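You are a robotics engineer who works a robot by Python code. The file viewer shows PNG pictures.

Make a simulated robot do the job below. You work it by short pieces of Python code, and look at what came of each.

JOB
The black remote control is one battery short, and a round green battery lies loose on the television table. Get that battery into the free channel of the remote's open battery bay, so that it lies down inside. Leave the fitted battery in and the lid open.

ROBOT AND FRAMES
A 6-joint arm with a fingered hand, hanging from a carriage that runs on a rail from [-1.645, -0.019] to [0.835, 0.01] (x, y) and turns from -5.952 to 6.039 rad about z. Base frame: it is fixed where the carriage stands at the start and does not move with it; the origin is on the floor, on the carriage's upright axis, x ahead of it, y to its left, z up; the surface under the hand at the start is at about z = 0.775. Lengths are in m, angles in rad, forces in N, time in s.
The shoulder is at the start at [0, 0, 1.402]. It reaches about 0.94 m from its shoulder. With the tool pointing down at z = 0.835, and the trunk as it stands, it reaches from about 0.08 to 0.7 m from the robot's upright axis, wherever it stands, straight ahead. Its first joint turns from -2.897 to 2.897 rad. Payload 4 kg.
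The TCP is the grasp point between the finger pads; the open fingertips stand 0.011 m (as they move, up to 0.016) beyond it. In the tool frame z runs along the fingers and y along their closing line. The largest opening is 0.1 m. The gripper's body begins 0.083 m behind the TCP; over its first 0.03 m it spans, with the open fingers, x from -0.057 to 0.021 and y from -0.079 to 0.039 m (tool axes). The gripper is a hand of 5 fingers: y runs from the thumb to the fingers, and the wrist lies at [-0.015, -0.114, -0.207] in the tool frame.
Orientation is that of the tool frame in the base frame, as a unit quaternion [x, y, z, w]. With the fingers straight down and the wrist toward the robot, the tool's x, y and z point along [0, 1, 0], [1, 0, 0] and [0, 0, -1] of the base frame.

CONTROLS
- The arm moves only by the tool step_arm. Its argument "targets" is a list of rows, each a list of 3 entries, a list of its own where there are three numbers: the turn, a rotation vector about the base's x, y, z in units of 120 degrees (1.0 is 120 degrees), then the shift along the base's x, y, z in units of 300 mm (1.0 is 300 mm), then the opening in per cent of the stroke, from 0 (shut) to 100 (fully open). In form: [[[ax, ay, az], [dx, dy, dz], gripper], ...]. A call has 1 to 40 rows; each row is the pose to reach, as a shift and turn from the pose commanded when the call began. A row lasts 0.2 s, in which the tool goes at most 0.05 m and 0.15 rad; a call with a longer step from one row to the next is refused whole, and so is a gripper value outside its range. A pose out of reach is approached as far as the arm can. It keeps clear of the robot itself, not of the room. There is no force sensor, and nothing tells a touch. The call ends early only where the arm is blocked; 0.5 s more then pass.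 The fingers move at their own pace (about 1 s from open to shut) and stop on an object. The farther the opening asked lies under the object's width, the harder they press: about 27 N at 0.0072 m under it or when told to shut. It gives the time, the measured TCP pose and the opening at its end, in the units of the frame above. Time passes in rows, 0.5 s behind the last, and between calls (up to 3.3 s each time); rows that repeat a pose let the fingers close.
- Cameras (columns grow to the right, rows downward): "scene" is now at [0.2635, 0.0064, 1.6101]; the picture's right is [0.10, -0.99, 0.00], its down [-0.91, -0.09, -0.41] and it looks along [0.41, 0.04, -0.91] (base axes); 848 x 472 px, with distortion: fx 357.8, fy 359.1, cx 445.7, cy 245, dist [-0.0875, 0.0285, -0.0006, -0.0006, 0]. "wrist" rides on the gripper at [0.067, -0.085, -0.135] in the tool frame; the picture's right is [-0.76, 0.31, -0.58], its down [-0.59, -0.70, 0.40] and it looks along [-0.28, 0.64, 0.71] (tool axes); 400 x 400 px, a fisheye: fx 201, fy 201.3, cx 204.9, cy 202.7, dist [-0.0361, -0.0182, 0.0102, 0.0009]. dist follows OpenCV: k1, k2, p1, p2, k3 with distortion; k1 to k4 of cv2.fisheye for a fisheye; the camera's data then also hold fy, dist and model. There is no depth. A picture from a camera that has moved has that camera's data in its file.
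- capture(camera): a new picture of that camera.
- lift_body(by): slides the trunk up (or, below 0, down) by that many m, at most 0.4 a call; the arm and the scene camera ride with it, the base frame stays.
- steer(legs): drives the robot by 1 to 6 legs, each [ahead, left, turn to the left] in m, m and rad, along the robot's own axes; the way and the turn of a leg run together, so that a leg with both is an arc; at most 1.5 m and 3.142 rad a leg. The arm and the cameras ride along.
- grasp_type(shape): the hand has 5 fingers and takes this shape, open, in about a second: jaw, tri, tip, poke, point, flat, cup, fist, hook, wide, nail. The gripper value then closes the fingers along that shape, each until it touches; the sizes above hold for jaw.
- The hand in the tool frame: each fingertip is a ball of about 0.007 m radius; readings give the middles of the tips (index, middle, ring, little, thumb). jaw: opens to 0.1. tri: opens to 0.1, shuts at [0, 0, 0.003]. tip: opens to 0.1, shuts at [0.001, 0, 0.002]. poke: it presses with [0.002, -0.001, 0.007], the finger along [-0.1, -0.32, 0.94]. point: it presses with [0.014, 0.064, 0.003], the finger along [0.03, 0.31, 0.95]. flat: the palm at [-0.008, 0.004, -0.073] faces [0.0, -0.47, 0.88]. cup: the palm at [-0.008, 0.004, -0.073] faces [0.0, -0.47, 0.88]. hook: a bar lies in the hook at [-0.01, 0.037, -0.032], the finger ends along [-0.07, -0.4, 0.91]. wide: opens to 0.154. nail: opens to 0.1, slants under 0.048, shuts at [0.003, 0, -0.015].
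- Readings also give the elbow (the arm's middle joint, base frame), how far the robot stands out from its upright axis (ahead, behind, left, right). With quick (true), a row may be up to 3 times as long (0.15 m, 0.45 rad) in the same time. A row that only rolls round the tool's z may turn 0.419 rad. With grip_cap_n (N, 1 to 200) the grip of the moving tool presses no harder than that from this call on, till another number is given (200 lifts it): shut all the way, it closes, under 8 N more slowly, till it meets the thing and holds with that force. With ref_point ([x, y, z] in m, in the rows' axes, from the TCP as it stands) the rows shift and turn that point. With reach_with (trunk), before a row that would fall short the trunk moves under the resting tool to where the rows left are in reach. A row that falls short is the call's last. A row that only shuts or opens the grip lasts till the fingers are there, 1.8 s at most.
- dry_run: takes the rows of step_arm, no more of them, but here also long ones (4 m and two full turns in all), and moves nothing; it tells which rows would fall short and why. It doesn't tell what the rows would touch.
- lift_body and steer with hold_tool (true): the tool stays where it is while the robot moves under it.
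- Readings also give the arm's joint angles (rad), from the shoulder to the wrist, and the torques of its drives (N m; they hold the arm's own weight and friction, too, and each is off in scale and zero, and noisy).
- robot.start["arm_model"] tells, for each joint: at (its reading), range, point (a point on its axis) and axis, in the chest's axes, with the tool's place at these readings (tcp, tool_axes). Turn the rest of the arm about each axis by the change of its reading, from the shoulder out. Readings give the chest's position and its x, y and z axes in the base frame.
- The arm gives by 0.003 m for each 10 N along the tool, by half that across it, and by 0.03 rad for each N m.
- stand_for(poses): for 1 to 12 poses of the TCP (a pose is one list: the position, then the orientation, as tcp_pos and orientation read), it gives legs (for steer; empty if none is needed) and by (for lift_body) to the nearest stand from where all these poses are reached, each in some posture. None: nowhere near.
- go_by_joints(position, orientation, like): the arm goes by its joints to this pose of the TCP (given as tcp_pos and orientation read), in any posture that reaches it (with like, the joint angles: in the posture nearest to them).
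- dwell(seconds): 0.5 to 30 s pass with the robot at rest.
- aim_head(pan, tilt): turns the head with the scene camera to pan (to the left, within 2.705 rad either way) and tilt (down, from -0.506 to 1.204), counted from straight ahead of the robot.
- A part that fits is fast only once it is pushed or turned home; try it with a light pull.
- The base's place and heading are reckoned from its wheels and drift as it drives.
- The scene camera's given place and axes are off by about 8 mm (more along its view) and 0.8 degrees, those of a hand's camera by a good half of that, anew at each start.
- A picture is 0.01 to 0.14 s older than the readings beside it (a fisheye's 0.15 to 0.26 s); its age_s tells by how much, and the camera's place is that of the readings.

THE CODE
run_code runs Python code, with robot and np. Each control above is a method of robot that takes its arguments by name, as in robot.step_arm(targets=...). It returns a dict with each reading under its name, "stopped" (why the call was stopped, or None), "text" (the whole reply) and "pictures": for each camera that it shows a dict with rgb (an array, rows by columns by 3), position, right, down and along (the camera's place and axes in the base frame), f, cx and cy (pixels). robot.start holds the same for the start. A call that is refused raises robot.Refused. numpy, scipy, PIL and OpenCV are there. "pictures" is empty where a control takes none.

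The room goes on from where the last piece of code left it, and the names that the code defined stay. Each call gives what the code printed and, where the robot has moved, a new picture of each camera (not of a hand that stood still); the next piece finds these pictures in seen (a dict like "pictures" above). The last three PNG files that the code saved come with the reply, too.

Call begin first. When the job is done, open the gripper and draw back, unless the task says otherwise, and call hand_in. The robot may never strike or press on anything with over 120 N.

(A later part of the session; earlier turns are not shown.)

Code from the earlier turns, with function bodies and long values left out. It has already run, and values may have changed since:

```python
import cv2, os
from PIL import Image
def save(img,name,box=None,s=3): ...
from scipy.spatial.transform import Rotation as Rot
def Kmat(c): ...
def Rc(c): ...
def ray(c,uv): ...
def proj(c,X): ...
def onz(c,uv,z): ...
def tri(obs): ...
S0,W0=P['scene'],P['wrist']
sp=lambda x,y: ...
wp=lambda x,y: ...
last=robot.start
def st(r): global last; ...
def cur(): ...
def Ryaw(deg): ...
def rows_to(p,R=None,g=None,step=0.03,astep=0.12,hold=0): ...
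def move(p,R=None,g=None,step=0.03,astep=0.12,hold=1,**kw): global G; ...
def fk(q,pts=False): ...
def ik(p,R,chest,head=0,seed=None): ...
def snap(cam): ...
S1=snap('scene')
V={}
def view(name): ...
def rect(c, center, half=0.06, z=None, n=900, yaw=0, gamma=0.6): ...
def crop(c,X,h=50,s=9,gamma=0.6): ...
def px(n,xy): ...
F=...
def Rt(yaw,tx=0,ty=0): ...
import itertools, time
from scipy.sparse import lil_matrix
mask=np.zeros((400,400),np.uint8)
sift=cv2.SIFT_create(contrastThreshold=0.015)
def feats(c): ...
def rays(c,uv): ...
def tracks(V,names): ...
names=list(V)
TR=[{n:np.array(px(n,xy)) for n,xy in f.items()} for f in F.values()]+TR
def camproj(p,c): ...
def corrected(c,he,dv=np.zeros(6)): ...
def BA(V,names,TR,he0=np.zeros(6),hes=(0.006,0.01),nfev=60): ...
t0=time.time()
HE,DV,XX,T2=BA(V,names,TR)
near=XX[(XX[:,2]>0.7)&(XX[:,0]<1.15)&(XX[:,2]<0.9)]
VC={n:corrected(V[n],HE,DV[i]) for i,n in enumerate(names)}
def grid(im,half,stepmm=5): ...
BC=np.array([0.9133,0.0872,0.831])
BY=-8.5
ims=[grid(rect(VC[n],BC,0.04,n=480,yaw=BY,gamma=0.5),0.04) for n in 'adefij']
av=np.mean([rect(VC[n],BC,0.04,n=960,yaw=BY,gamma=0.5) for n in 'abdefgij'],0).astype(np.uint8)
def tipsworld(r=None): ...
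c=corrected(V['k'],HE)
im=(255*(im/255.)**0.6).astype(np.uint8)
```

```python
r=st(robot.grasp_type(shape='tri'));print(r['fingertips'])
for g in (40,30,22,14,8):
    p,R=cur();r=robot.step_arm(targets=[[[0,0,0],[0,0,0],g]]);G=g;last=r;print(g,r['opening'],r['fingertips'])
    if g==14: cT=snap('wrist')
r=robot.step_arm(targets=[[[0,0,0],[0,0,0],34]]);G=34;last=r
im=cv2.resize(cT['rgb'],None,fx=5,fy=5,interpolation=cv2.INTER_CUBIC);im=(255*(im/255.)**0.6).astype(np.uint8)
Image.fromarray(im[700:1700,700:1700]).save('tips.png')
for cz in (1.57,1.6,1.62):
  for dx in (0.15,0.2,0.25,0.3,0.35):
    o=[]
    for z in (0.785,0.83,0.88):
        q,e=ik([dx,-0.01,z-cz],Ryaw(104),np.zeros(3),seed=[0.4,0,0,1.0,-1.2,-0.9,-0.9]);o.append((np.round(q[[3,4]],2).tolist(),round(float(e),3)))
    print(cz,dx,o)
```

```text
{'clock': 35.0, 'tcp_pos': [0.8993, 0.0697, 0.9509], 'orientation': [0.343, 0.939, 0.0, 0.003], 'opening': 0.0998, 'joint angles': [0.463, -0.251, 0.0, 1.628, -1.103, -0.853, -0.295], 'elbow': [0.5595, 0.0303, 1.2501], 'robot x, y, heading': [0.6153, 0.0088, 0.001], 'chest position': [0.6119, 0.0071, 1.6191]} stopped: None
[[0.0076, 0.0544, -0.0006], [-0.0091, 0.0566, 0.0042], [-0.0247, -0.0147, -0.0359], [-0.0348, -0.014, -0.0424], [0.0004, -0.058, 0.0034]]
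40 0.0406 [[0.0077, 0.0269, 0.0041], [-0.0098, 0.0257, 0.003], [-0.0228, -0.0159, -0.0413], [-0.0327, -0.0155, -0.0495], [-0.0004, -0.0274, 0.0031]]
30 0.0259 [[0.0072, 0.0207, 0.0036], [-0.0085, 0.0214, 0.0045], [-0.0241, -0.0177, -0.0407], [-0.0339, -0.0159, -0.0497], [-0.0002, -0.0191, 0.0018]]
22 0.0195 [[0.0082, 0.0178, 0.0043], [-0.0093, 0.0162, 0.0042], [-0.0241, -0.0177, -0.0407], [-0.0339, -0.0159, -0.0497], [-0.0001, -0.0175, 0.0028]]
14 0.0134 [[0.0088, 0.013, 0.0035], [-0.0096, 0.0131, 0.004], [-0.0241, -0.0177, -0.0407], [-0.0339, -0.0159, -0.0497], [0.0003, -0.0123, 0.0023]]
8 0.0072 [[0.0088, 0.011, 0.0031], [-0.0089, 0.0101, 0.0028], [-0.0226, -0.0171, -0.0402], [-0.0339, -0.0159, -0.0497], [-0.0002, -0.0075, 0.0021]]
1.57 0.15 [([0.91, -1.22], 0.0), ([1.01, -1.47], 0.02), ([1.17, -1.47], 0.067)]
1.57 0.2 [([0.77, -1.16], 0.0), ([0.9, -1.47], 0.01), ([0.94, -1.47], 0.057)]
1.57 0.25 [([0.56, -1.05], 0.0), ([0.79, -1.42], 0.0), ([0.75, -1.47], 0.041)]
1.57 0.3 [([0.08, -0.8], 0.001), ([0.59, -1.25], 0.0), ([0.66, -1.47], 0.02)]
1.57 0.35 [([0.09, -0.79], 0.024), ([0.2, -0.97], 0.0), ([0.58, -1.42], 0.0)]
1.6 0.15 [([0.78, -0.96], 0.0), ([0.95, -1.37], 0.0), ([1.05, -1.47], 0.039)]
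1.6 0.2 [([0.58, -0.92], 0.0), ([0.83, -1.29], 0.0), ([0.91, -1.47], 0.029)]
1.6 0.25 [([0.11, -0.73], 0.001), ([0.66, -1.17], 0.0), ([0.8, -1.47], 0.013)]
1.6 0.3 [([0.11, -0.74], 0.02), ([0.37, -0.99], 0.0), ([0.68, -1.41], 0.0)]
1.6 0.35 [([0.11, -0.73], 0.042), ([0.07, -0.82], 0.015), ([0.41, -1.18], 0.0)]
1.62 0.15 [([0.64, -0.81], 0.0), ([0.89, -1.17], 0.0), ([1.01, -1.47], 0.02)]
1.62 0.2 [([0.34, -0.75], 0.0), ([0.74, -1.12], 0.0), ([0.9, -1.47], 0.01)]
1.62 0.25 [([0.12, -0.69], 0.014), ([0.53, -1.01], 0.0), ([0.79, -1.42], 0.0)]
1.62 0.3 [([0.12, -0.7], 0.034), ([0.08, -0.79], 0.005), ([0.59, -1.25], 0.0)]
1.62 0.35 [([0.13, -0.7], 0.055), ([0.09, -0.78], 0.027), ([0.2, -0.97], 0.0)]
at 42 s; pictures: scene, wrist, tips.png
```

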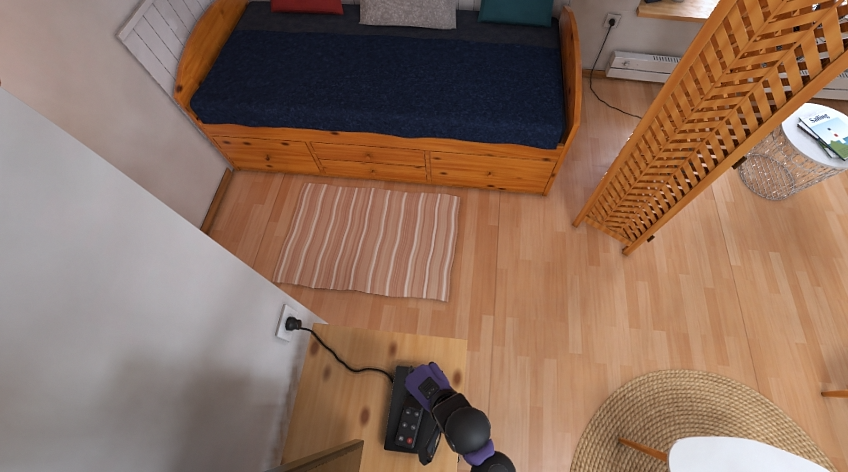

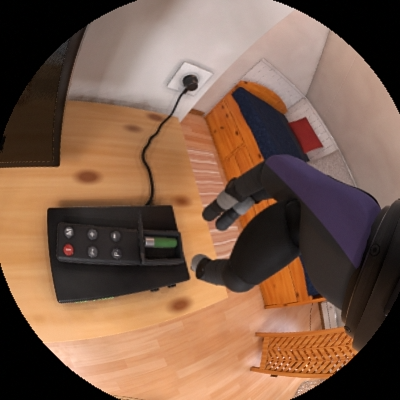

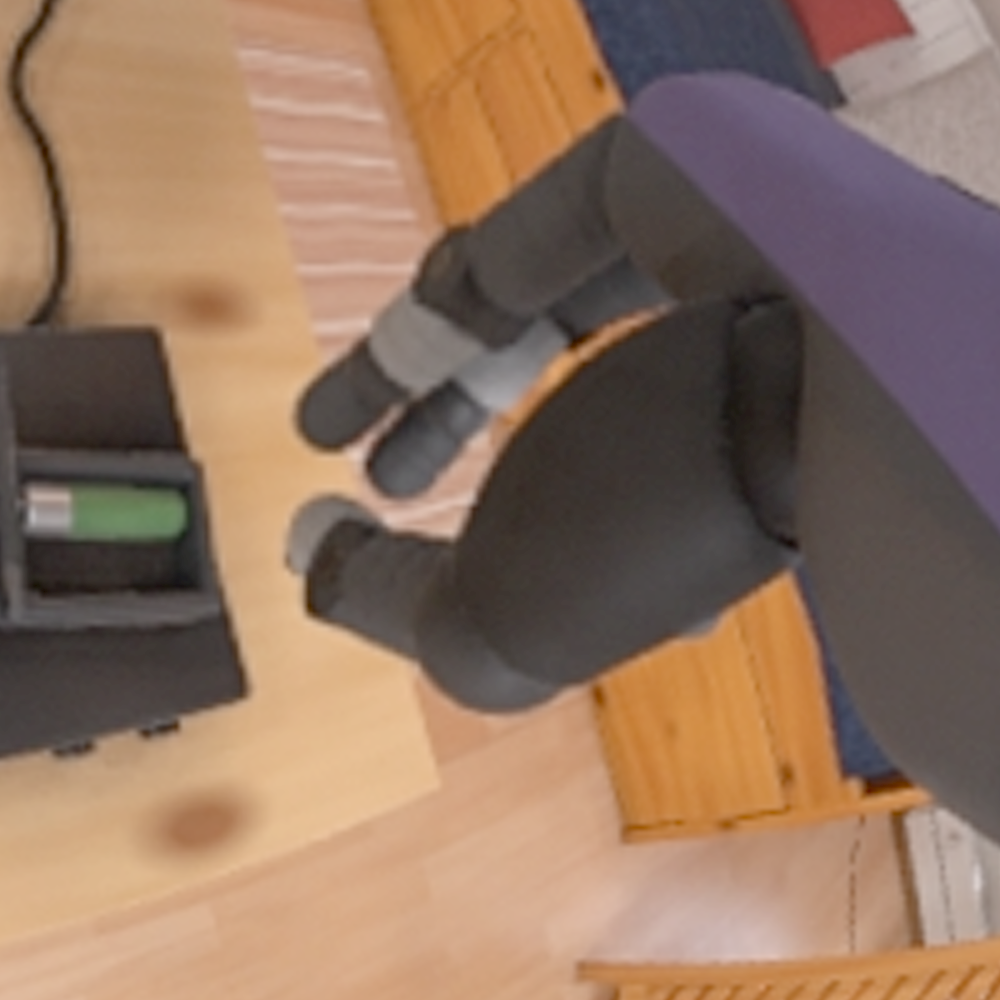

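```python
def chk(p,R,ch=None,seed=None):
    ch=np.array(last['chest position']) if ch is None else np.array(ch)
    q,e=ik(p,R,ch,seed=seed if seed is not None else last['joint angles']);T,pts=fk(q,True)
    print(np.round(p,3),'q',np.round(q,2),'err',round(e,4),'elbow',np.round(pts[3]+ch,3),'wr',np.round(pts[4]+ch,3))
chk([0.9,0.0,0.92],Ryaw(60))
chk([0.9,-0.02,0.92],Ryaw(70))
ch=[0.39,0.004,1.6]
for p,yw in [([0.68,-0.02,0.90],60),([0.64,0.0,0.87],80),([0.60,0.03,0.86],95),([0.586,-0.007,0.85],104),([0.586,-0.007,0.82],104),([0.586,-0.007,0.785],104)]:
    chk(p,Ryaw(yw),ch)
print(tri([(S0,(388,172)),(S1,(360,335))]), tri([(S0,(340,470)),(S1,(340,470))])[0], onz(S1,(222,220),1.35))
```

```text
[0.9  0.   0.92] q [ 0.72 -0.06  0.    1.31 -1.34 -0.92 -0.53] err 0.0 elbow [ 0.624 -0.003  1.246] wr [ 0.793 -0.152  1.132]
[ 0.9  -0.02  0.92] q [ 0.75  0.06  0.    1.16 -1.47 -0.98 -0.61] err 0.0011 elbow [ 0.655 -0.033  1.251] wr [ 0.817 -0.184  1.129]
[ 0.68 -0.02  0.9 ] q [ 0.77 -0.02  0.    1.27 -1.37 -0.93 -0.55] err 0.0 elbow [ 0.41  -0.016  1.228] wr [ 0.572 -0.171  1.112]
[0.64 0.   0.87] q [ 0.74  0.02  0.    1.07 -1.42 -1.03 -0.85] err 0.0 elbow [ 0.424 -0.027  1.23 ] wr [ 0.575 -0.165  1.082]
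[0.6  0.03 0.86] q [ 0.67 -0.01  0.    1.05 -1.47 -1.11 -0.98] err 0.0006 elbow [ 0.417 -0.017  1.228] wr [ 0.571 -0.139  1.071]
[ 0.586 -0.007  0.85 ] q [ 0.76  0.07  0.    0.9  -1.47 -1.24 -1.21] err 0.0014 elbow [ 0.436 -0.039  1.232] wr [ 0.57  -0.166  1.06 ]
[ 0.586 -0.007  0.82 ] q [ 0.74  0.08  0.    0.8  -1.21 -1.21 -1.46] err 0.0 elbow [ 0.439 -0.041  1.233] wr [ 0.563 -0.154  1.044]
[ 0.586 -0.007  0.785] q [ 0.7   0.14  0.    0.6  -0.92 -1.11 -1.74] err 0.0 elbow [ 0.457 -0.052  1.237] wr [ 0.564 -0.142  1.027]
(array([0.7651, 0.1969, 0.8882]), [array([0.6192, 0.1263]), array([-0.7642, -0.0996])]) [-158.4207  211.161  -866.9299] [0.7766 0.2146 1.35  ]
at 42 s; pictures: none, as the robot has not moved
```

```python
def go(p,R=None,**kw):
    d=robot.dry_run(targets=rows_to(p,R))['text']
    if not d.startswith('every'): print('NOT MOVED',d[:250]);return None
    return move(p,R,**kw)
go([0.905,0.01,0.94],Ryaw(55))
st(robot.steer(legs=[[-0.22,-0.0026,0]]))
st(robot.lift_body(by=-0.02))
V={}
c=view('p1')
for n,p,yw in [('p2',[0.64,0.0,0.87],80),('p3',[0.61,0.03,0.86],92)]:
    if go(p,Ryaw(yw)): view(n)
ims=[grid(rect(corrected(c,HE),[0.586,-0.007,0.782],0.05,n=500,yaw=14,gamma=0.8),0.05) for c in V.values()]
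Image.fromarray(np.hstack(ims)).save('top.png')
```

```text
{'clock': 43.1, 'tcp_pos': [0.9057, 0.0093, 0.9413], 'orientation': [0.301, 0.954, -0.001, -0.003], 'opening': 0.0339, 'joint angles': [0.689, -0.103, 0.0, 1.445, -1.354, -0.913, -0.37], 'elbow': [0.6105, 0.0096, 1.2467], 'robot x, y, heading': [0.6153, 0.0088, 0.001], 'chest position': [0.6119, 0.0071, 1.6191]} stopped: None
{'clock': 44.9, 'tcp_pos': [0.6894, 0.0084, 0.9411], 'orientation': [0.299, 0.954, 0.0, -0.003], 'opening': 0.0339, 'joint angles': [0.688, -0.103, 0.0, 1.445, -1.353, -0.913, -0.37], 'elbow': [0.3949, 0.0066, 1.2463], 'robot x, y, heading': [0.3934, 0.0041, 0.004], 'chest position': [0.3967, 0.0033, 1.6195]} stopped: None
{'clock': 45.8, 'tcp_pos': [0.6892, 0.0075, 0.9214], 'orientation': [0.299, 0.954, 0.0, -0.003], 'opening': 0.0339, 'joint angles': [0.688, -0.103, 0.0, 1.447, -1.354, -0.913, -0.368], 'elbow': [0.3939, 0.0054, 1.2274], 'robot x, y, heading': [0.3945, 0.004, 0.001], 'chest position': [0.3953, 0.0048, 1.5988]} stopped: None
{'clock': 48.3, 'tcp_pos': [0.6424, 0.0014, 0.87], 'orientation': [0.09, 0.996, -0.001, -0.001], 'opening': 0.0339, 'joint angles': [0.754, 0.01, 0.0, 1.091, -1.433, -1.035, -0.841], 'elbow': [0.4249, -0.0251, 1.2282], 'robot x, y, heading': [0.3945, 0.004, 0.001], 'chest position': [0.3953, 0.0047, 1.5988]} stopped: None
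{'clock': 49.7, 'tcp_pos': [0.6081, 0.0288, 0.8586], 'orientation': [-0.021, 1.0, 0.0, 0.001], 'opening': 0.0339, 'joint angles': [0.688, -0.021, 0.0, 1.072, -1.457, -1.101, -0.969], 'elbow': [0.4193, -0.0161, 1.2277], 'robot x, y, heading': [0.3945, 0.004, 0.001], 'chest position': [0.3953, 0.0048, 1.5988]} stopped: None
at 50 s; pictures: scene, wrist, top.png
```

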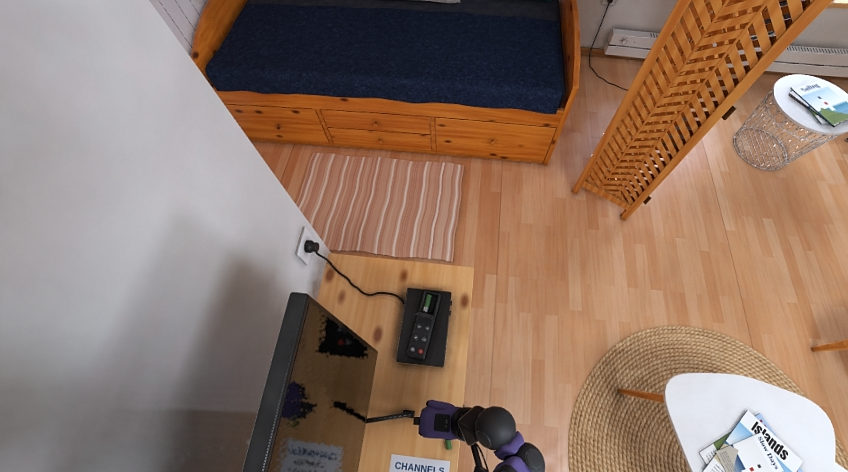

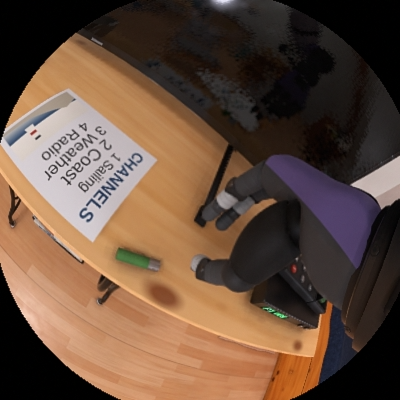

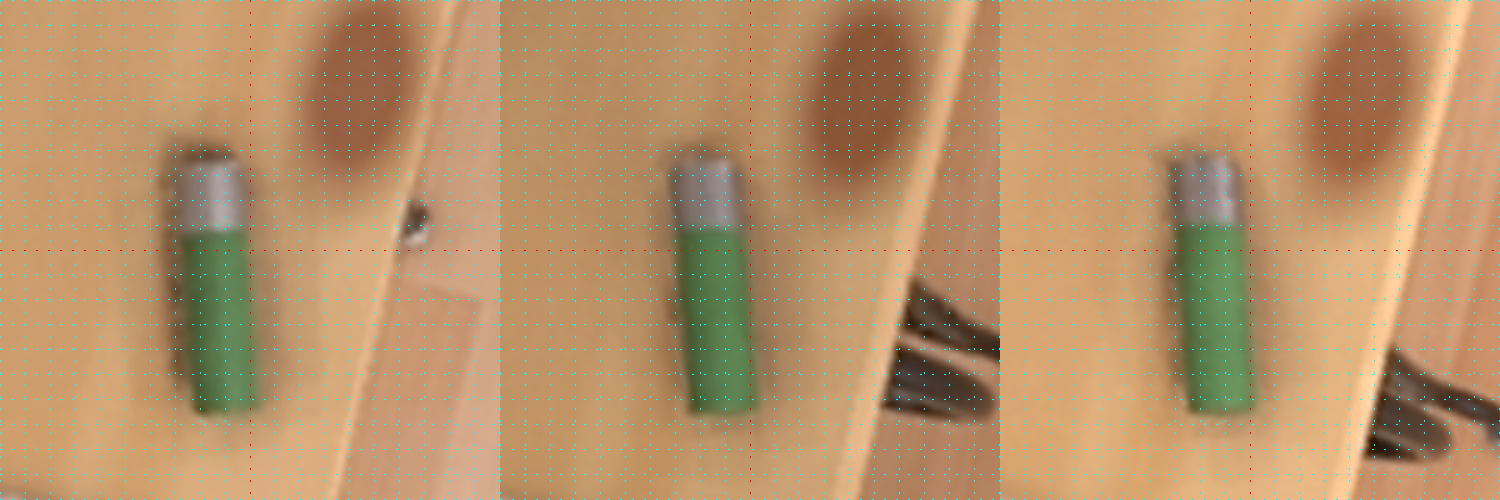

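```python
BP=np.array([0.578,-0.0016,0.782]);BYAW=17.8
go([BP[0],BP[1],0.815],Ryaw(90+BYAW),step=0.015,astep=0.08)
c=corrected(view('p4'),HE)
def overlay(c,center,axis,L=0.0505,rad=0.007,h=45,s=11,extra=None,gamma=0.6,at=None):
    im,(u0,v0,s)=crop(c,center if at is None else at,h,s,gamma);im=np.ascontiguousarray(im)
    f=lambda X:np.round(((proj(c,X)-[u0,v0])+.5)*s-.5).astype(np.int32)
    axis=np.array(axis)/np.linalg.norm(axis);e1=np.cross(axis,c['position']-center);e1/=np.linalg.norm(e1);e2=np.cross(axis,e1)
    t=np.linspace(0,2*np.pi,40)[:,None];ring=rad*(np.cos(t)*e1+np.sin(t)*e2)
    for a in (-L/2,L/2): cv2.polylines(im,[f(center+a*axis+ring)],True,(255,0,0),1)
    for sg in (1,-1): cv2.polylines(im,[f(center+np.linspace(-L/2,L/2,10)[:,None]*axis+sg*rad*e1)],False,(255,0,0),1)
    for pl in (extra or []): cv2.polylines(im,[f(pl)],False,(0,255,255),1)
    return im
ax=lambda d:np.array([np.cos(np.radians(d)),np.sin(np.radians(d)),0])
Image.fromarray(overlay(c,BP,ax(BYAW))).save('ov.png')
Image.fromarray(grid(rect(c,BP,0.04,n=800,yaw=BYAW,gamma=0.8),0.04)).save('top.png')
print(tipsworld(),last['fingertips'])
```

```text
{'clock': 51.8, 'tcp_pos': [0.5792, -0.0013, 0.8149], 'orientation': [-0.155, 0.988, 0.0, 0.002], 'opening': 0.0339, 'joint angles': [0.737, 0.056, 0.0, 0.815, -1.204, -1.237, -1.524], 'elbow': [0.4403, -0.0346, 1.2272], 'robot x, y, heading': [0.3945, 0.004, 0.001], 'chest position': [0.3954, 0.0047, 1.5988]} stopped: None
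[[ 0.5638  0.0189  0.8111]
 [ 0.5809  0.0245  0.811 ]
 [ 0.605  -0.0088  0.8558]
 [ 0.6161 -0.0061  0.8647]
 [ 0.5873 -0.0251  0.8124]] [[0.0085, 0.024, 0.0038], [-0.0095, 0.024, 0.0039], [-0.0224, -0.0151, -0.0408], [-0.0339, -0.0159, -0.0497], [-0.0004, -0.0251, 0.0025]]
at 52 s; pictures: scene, wrist, ov.png, top.png
```

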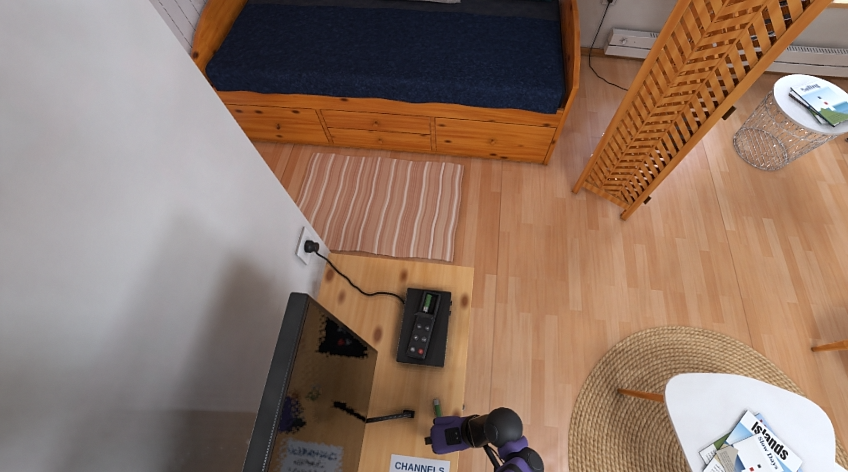

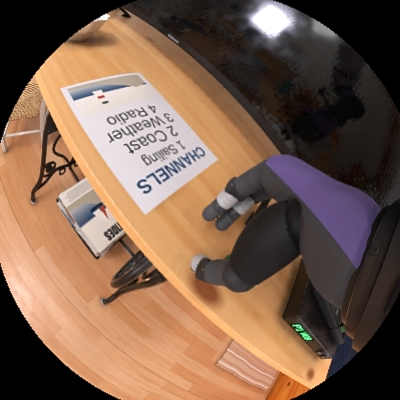

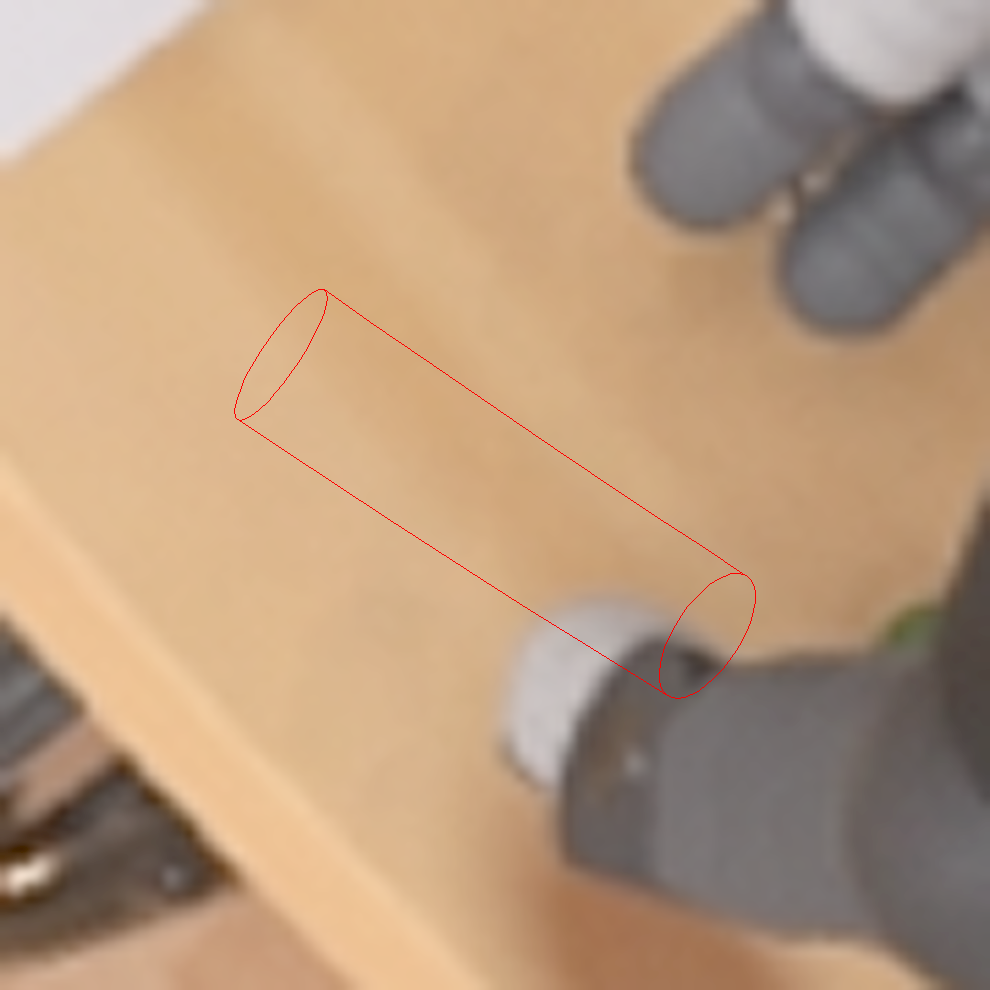

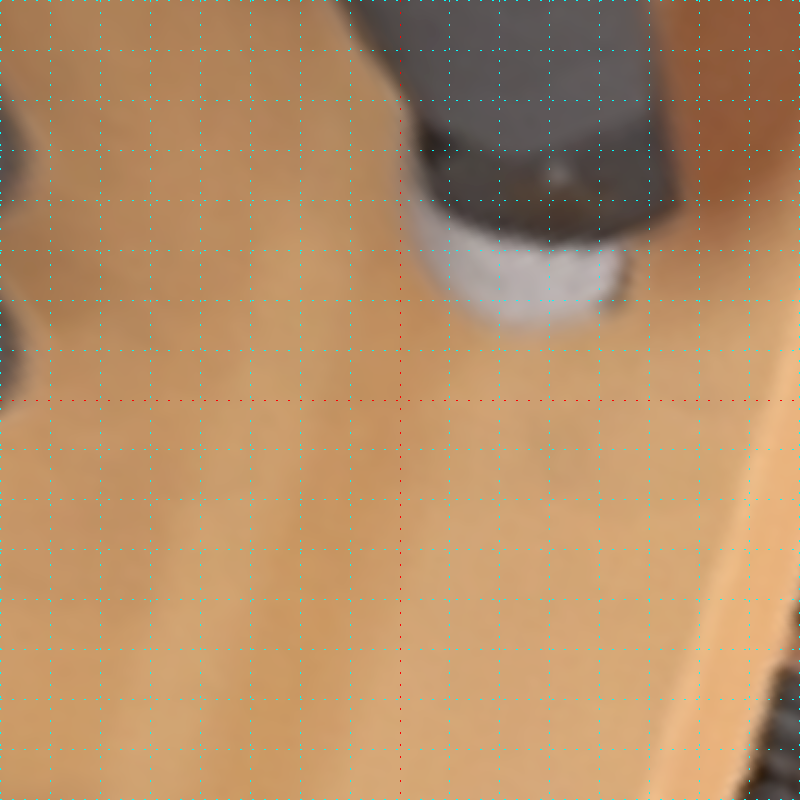

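```python
print(onz(seen['scene'],(437,407),0.782))
go([0.60,0.01,0.85],Ryaw(95),step=0.015,astep=0.08)
go([0.66,0.04,0.865],Ryaw(88),step=0.02,astep=0.08)
c=corrected(view('p5'),HE)
save(c['rgb'],'w.png',None,2)
Image.fromarray(grid(rect(c,[0.655,0.025,0.782],0.06,n=840,yaw=0,gamma=0.8),0.06,10)).save('top.png')
```

```text
[0.6475 0.0335 0.782 ]
{'clock': 53.5, 'tcp_pos': [0.5988, 0.0093, 0.852], 'orientation': [-0.042, 0.999, -0.001, -0.003], 'opening': 0.0339, 'joint angles': [0.749, 0.01, 0.0, 1.0, -1.456, -1.155, -1.065], 'elbow': [0.4254, -0.022, 1.2267], 'robot x, y, heading': [0.3945, 0.004, 0.001], 'chest position': [0.3954, 0.0048, 1.5988]} stopped: None
{'clock': 54.9, 'tcp_pos': [0.6594, 0.0415, 0.8638], 'orientation': [0.015, 1.0, 0.0, 0.002], 'opening': 0.0339, 'joint angles': [0.55, 0.058, 0.0, 1.019, -1.349, -1.002, -0.881], 'elbow': [0.4474, -0.0271, 1.2299], 'robot x, y, heading': [0.3945, 0.004, 0.001], 'chest position': [0.3953, 0.0048, 1.5988]} stopped: None
at 55 s; pictures: scene, wrist, w.png, top.png
```

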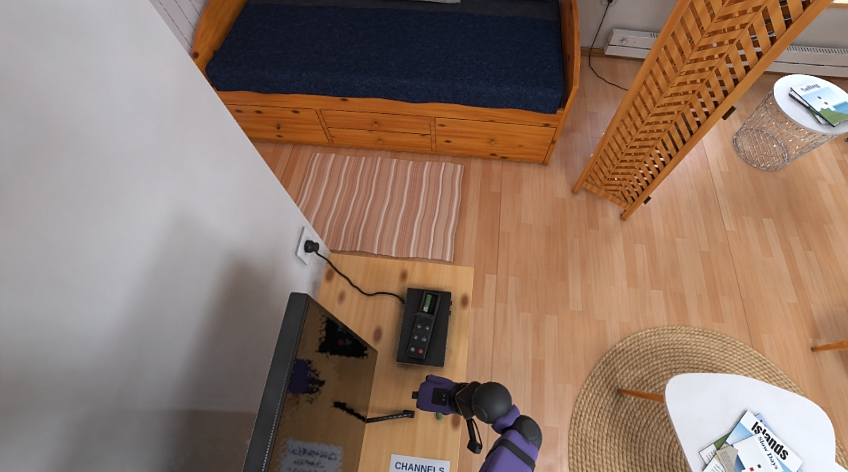

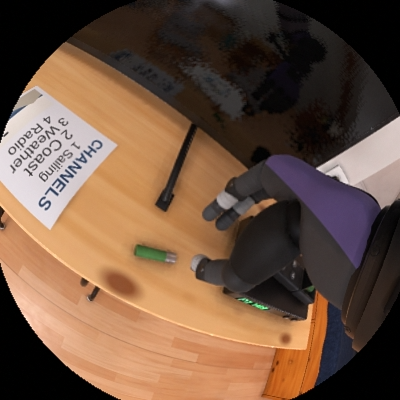

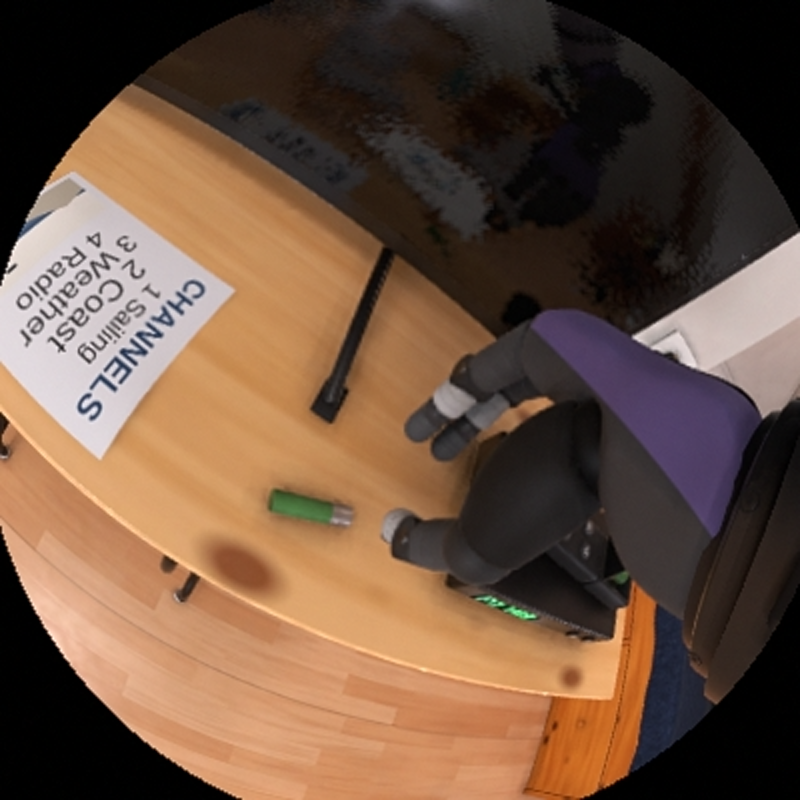

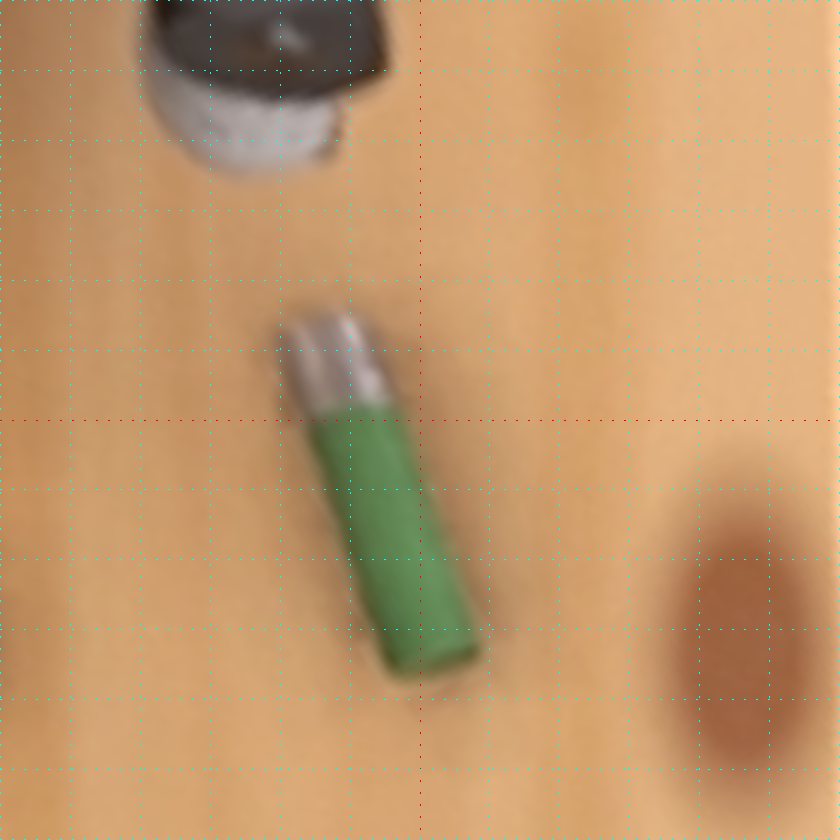

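```python
st(robot.steer(legs=[[0.06,0.0007,0]],hold_tool=True))
BP=np.array([0.6446,0.0309,0.782]);BYAW=18.2
chk([BP[0],BP[1],0.785],Ryaw(108));chk([BP[0],BP[1],0.83],Ryaw(108))
go([BP[0]+0.005,BP[1]+0.005,0.845],Ryaw(98),step=0.01,astep=0.06)
go([BP[0],BP[1],0.82],Ryaw(90+BYAW),step=0.01,astep=0.06)
c=corrected(view('p6'),HE)
Image.fromarray(overlay(c,BP,ax(BYAW))).save('ov.png')
Image.fromarray(grid(rect(c,BP,0.04,n=800,yaw=BYAW,gamma=0.8),0.04)).save('top.png')
```

```text
{'clock': 57.3, 'tcp_pos': [0.6596, 0.0395, 0.8638], 'orientation': [0.015, 1.0, 0.0, 0.002], 'opening': 0.0339, 'joint angles': [0.698, -0.084, 0.0, 1.157, -1.457, -1.072, -0.908], 'elbow': [0.4618, 0.0005, 1.2273], 'robot x, y, heading': [0.4581, 0.0025, -0.0], 'chest position': [0.4561, 0.0049, 1.599]} stopped: None
[0.645 0.031 0.785] q [ 0.58  0.08  0.    0.67 -0.96 -1.09 -1.66] err 0.0 elbow [ 0.513 -0.032  1.232] wr [ 0.634 -0.11   1.024]
[0.645 0.031 0.83 ] q [ 0.62  0.02  0.    0.9  -1.32 -1.19 -1.31] err 0.0 elbow [ 0.494 -0.022  1.229] wr [ 0.637 -0.125  1.049]
{'clock': 58.2, 'tcp_pos': [0.6501, 0.0368, 0.8439], 'orientation': [-0.069, 0.998, 0.002, 0.001], 'opening': 0.0339, 'joint angles': [0.667, -0.028, 0.0, 1.016, -1.398, -1.131, -1.11], 'elbow': [0.4782, -0.014, 1.2268], 'robot x, y, heading': [0.4581, 0.0025, -0.0], 'chest position': [0.4561, 0.0049, 1.599]} stopped: None
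{'clock': 60.1, 'tcp_pos': [0.6438, 0.033, 0.8206], 'orientation': [-0.157, 0.988, -0.001, 0.0], 'opening': 0.0339, 'joint angles': [0.613, 0.026, 0.0, 0.869, -1.236, -1.178, -1.388], 'elbow': [0.4958, -0.0196, 1.2294], 'robot x, y, heading': [0.4581, 0.0024, -0.0], 'chest position': [0.4561, 0.0049, 1.599]} stopped: None
at 61 s; pictures: scene, wrist, ov.png, top.png
```

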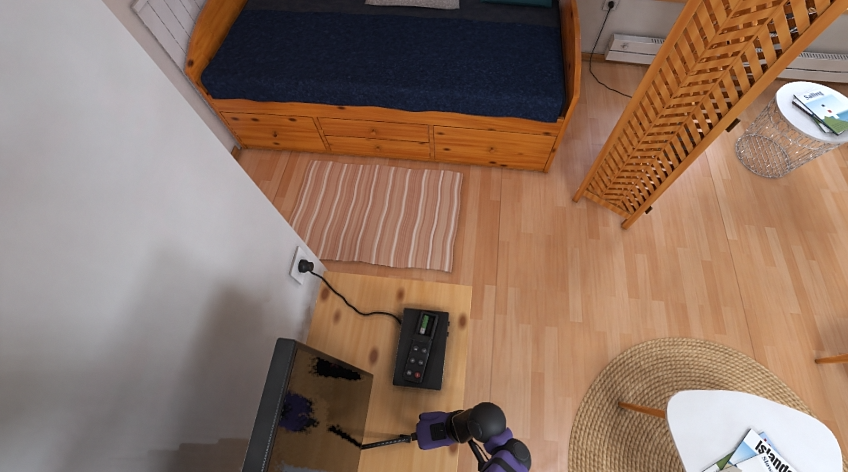

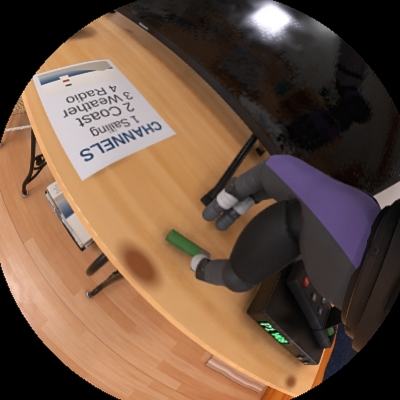

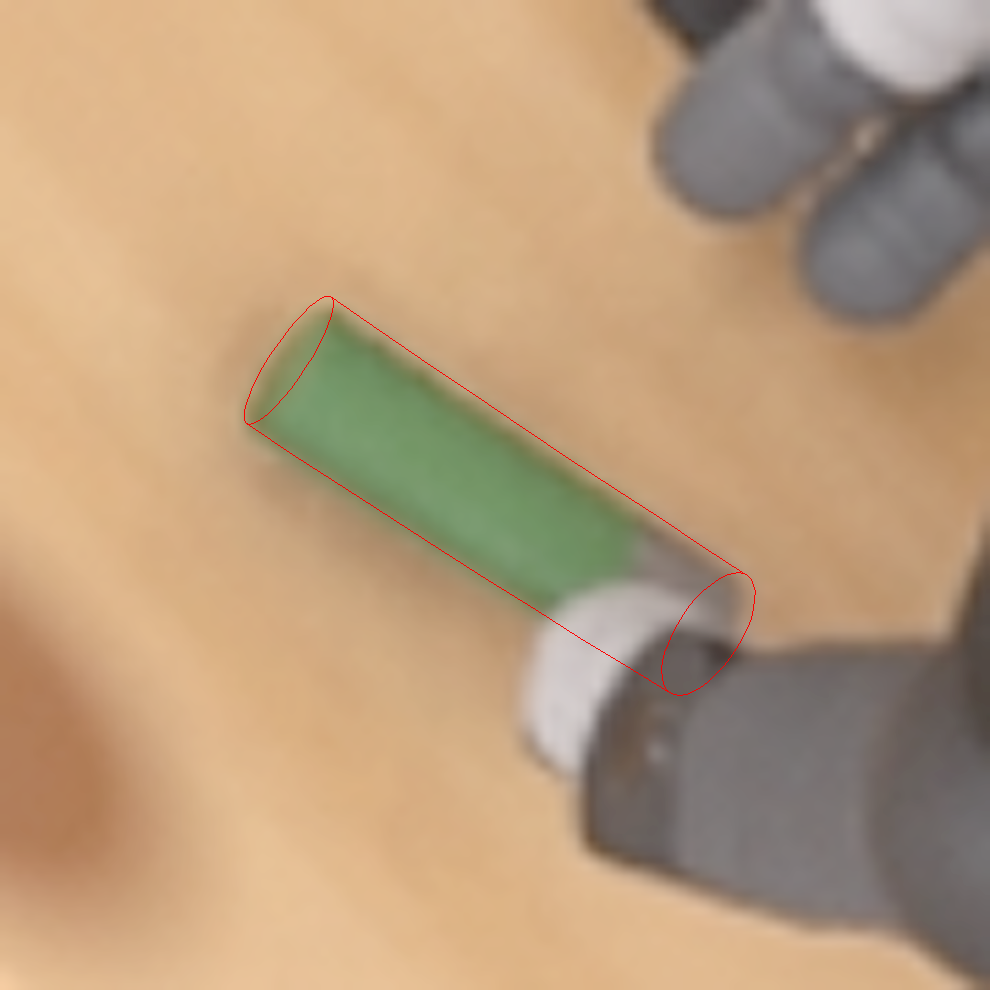

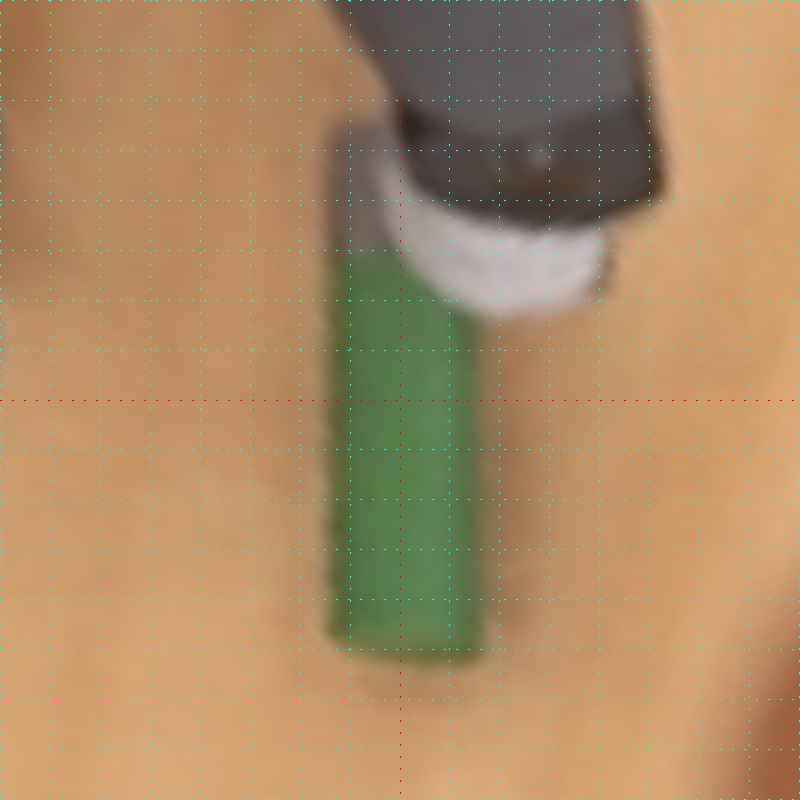

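```python
BP=BP+0.0006*ax(BYAW-90)
go([BP[0],BP[1],0.797],Ryaw(90+BYAW),step=0.008)
go([BP[0],BP[1],0.7868],Ryaw(90+BYAW),step=0.004)
c=corrected(view('p7'),HE)
Image.fromarray(overlay(c,BP,ax(BYAW))).save('ov.png')
print(tipsworld(),last['joint torques'])
```

```text
{'clock': 61.6, 'tcp_pos': [0.6445, 0.0288, 0.7954], 'orientation': [-0.161, 0.987, -0.001, 0.0], 'opening': 0.0339, 'joint angles': [0.59, 0.065, 0.0, 0.742, -1.049, -1.133, -1.583], 'elbow': [0.506, -0.0285, 1.2296], 'robot x, y, heading': [0.4581, 0.0025, -0.0], 'chest position': [0.4562, 0.0049, 1.599]} stopped: None
{'clock': 62.5, 'tcp_pos': [0.6446, 0.0303, 0.7881], 'orientation': [-0.156, 0.988, -0.001, -0.001], 'opening': 0.0339, 'joint angles': [0.581, 0.075, 0.0, 0.695, -0.99, -1.105, -1.632], 'elbow': [0.5089, -0.0306, 1.2318], 'robot x, y, heading': [0.4581, 0.0025, -0.0], 'chest position': [0.4561, 0.0048, 1.599]} stopped: None
[[0.6291 0.0505 0.7843]
 [0.6462 0.0561 0.7841]
 [0.6706 0.0229 0.8289]
 [0.6818 0.0257 0.8377]
 [0.6527 0.0065 0.7856]] [-0.55, 6.37, -0.46, 4.05, -1.2, -0.06, 0.03]
at 63 s; pictures: scene, wrist, ov.png
```

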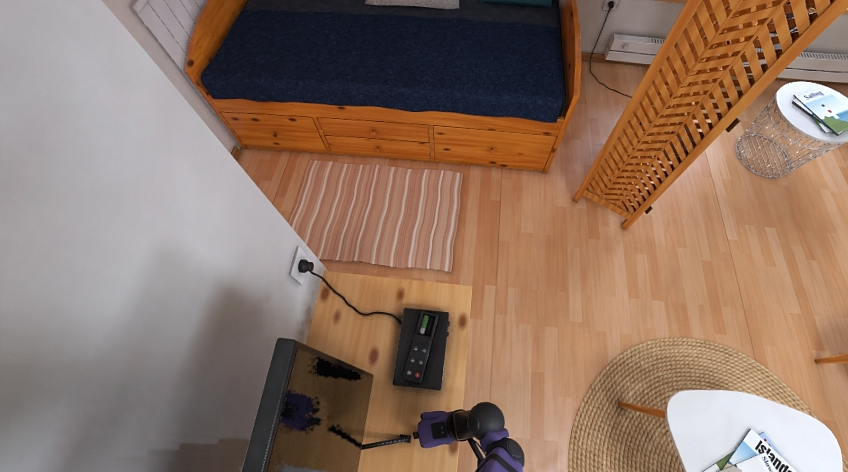

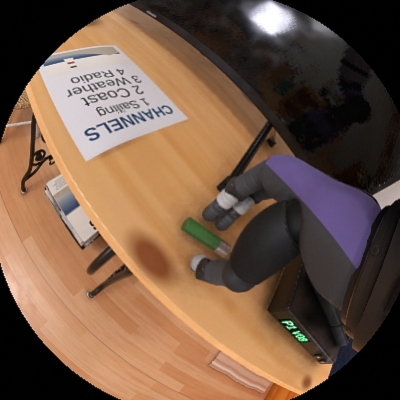

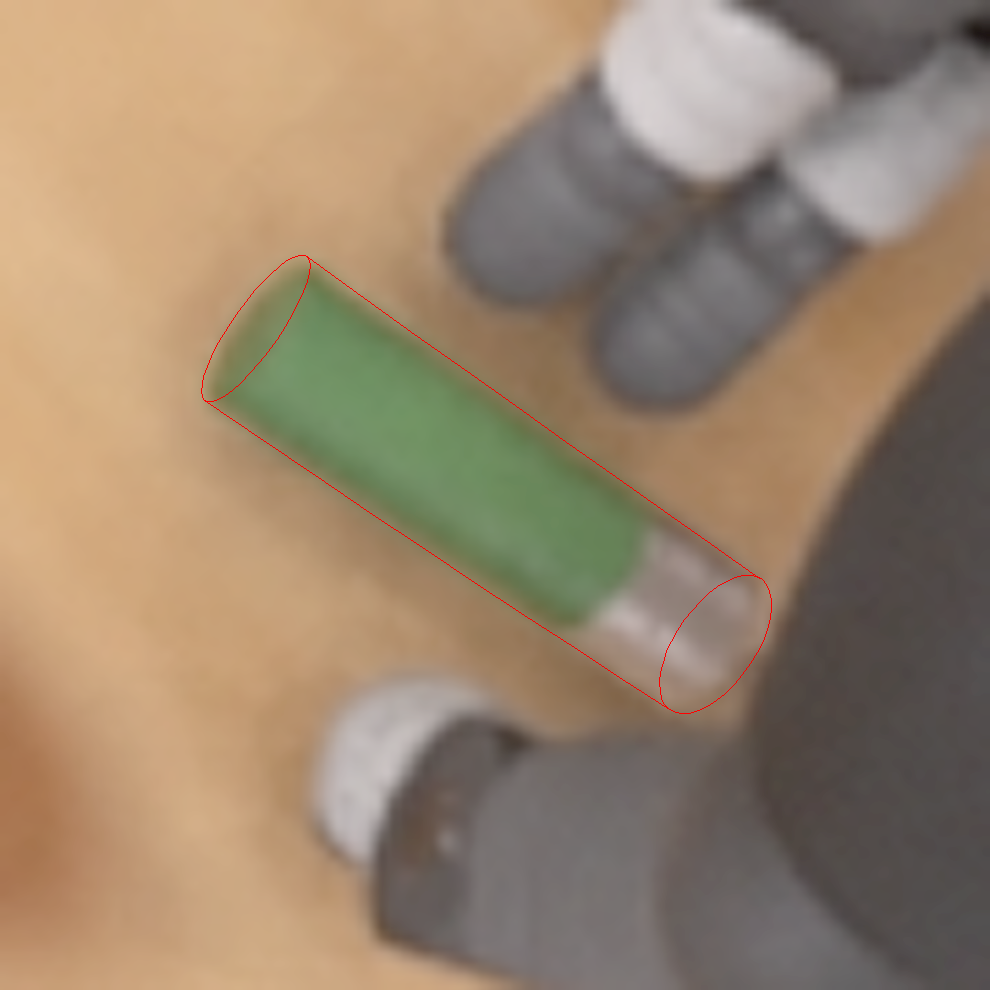

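```python
def rel(d,g=None,n=1,hold=1,rv=(0,0,0),**kw):
    global G
    if g is not None: G=g
    rows=[[(np.array(rv)*i/n/np.radians(120)).tolist(),(np.array(d)*i/n/0.3).tolist(),float(G)] for i in range(1,n+1)]
    return st(robot.step_arm(targets=rows+[rows[-1]]*hold,**kw))
rel([0,0,-0.0015])
print(last['joint torques'])
rel([0,0,0],g=0,hold=6,grip_cap_n=7)
print(last['fingertips'],last['joint torques'])
c=corrected(view('g1'),HE)
Image.fromarray(overlay(c,BP,ax(BYAW))).save('ov.png')
```

```text
{'clock': 63.5, 'tcp_pos': [0.6448, 0.0303, 0.7879], 'orientation': [-0.156, 0.988, -0.001, 0.0], 'opening': 0.0342, 'joint angles': [0.579, 0.079, 0.0, 0.686, -0.981, -1.1, -1.644], 'elbow': [0.515, -0.0315, 1.2303], 'robot x, y, heading': [0.4581, 0.0025, -0.0], 'chest position': [0.4561, 0.0049, 1.5991]} stopped: None
[-0.73, 6.42, -0.67, 4.12, -0.97, 0.06, 0.19]
{'clock': 65.4, 'tcp_pos': [0.6451, 0.0301, 0.7878], 'orientation': [-0.156, 0.988, -0.001, 0.0], 'opening': 0.0121, 'joint angles': [0.579, 0.079, 0.0, 0.686, -0.979, -1.098, -1.642], 'elbow': [0.515, -0.0315, 1.2303], 'robot x, y, heading': [0.4582, 0.0025, -0.0], 'chest position': [0.4562, 0.0049, 1.599]} stopped: None
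[[0.0082, 0.0133, 0.0041], [-0.008, 0.0089, 0.0043], [-0.0231, -0.0181, -0.0472], [-0.0327, -0.0178, -0.0543], [0.0005, -0.0129, 0.002]] [0.56, 5.97, -0.09, 3.79, -1.11, -0.2, 0.2]
at 66 s; pictures: scene, wrist, ov.png
```

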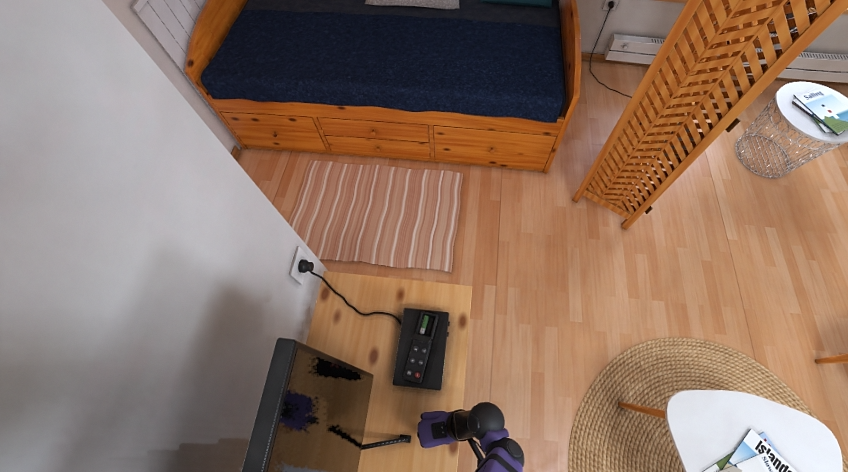

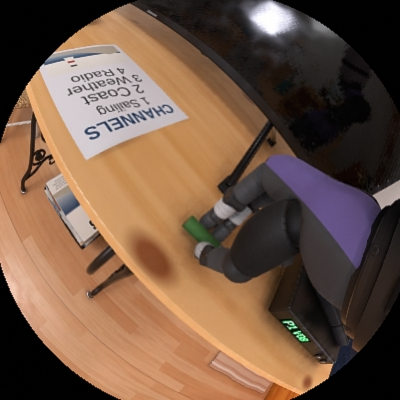

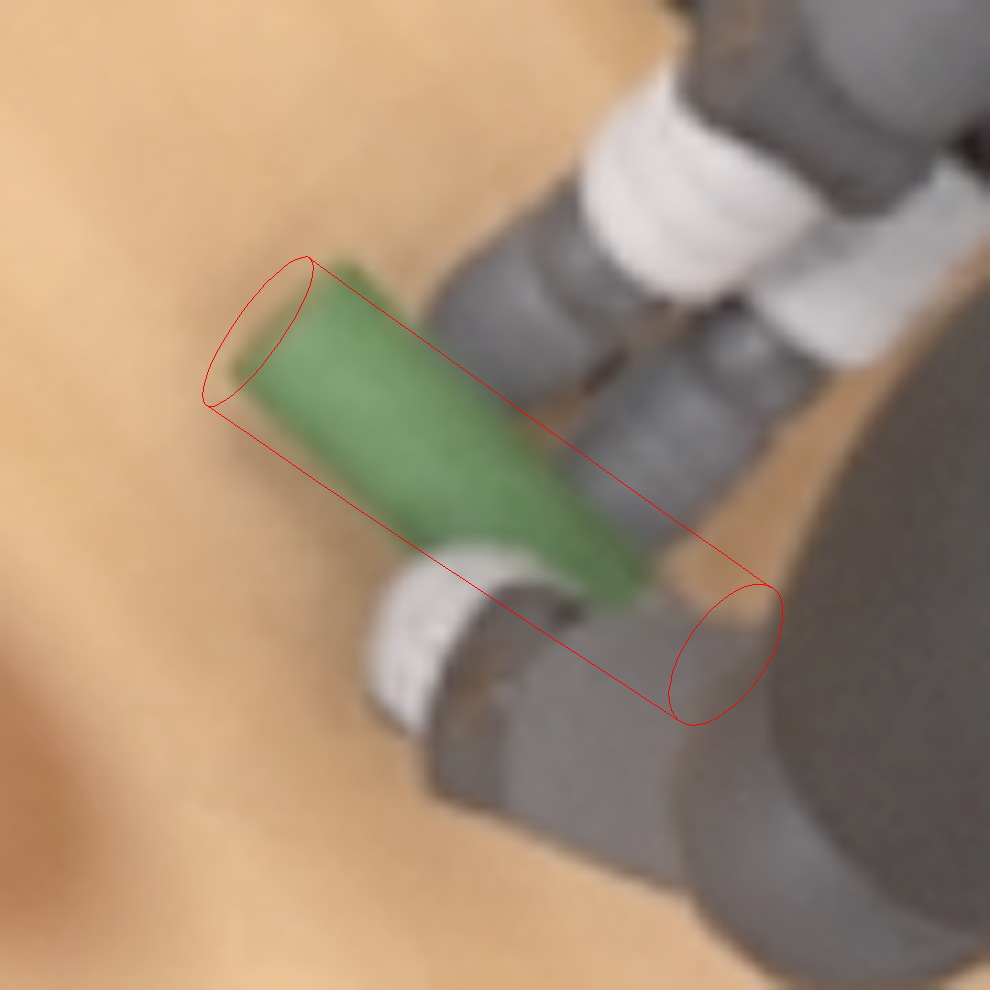

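```python
p,R=cur()
BT=R.inv().apply(BP-p);print('battery in tool before closing',BT)
rel([0,0,0.024],n=4)
print(last['fingertips'])
c=corrected(view('g2'),HE)
def inhand(c,bt,ang,pitch=0,**kw):
    p,R=c['tcp'];a=np.radians(ang);b=np.radians(pitch)
    return overlay(c,p+R.apply(bt),R.apply([-np.cos(a)*np.cos(b),-np.sin(a)*np.cos(b),np.sin(b)]),**kw)
Image.fromarray(np.hstack([inhand(corrected(V[n],HE),[0,-0.001,0.005],14,h=35,s=11) for n in ('g1','g2')])).save('ov.png')
```

```text
battery in tool before closing [0.0002 0.0003 0.0058]
{'clock': 67.3, 'tcp_pos': [0.6456, 0.0297, 0.8107], 'orientation': [-0.156, 0.988, -0.001, 0.0], 'opening': 0.0095, 'joint angles': [0.606, 0.04, 0.0, 0.82, -1.159, -1.162, -1.466], 'elbow': [0.4972, -0.0237, 1.2321], 'robot x, y, heading': [0.4582, 0.0025, -0.0], 'chest position': [0.4561, 0.0049, 1.599]} stopped: None
[[0.0082, 0.0133, 0.0041], [-0.0092, 0.0094, 0.0038], [-0.0223, -0.0181, -0.0553], [-0.0326, -0.0165, -0.0613], [0.0004, -0.0126, 0.0026]]
at 68 s; pictures: scene, wrist, ov.png
```

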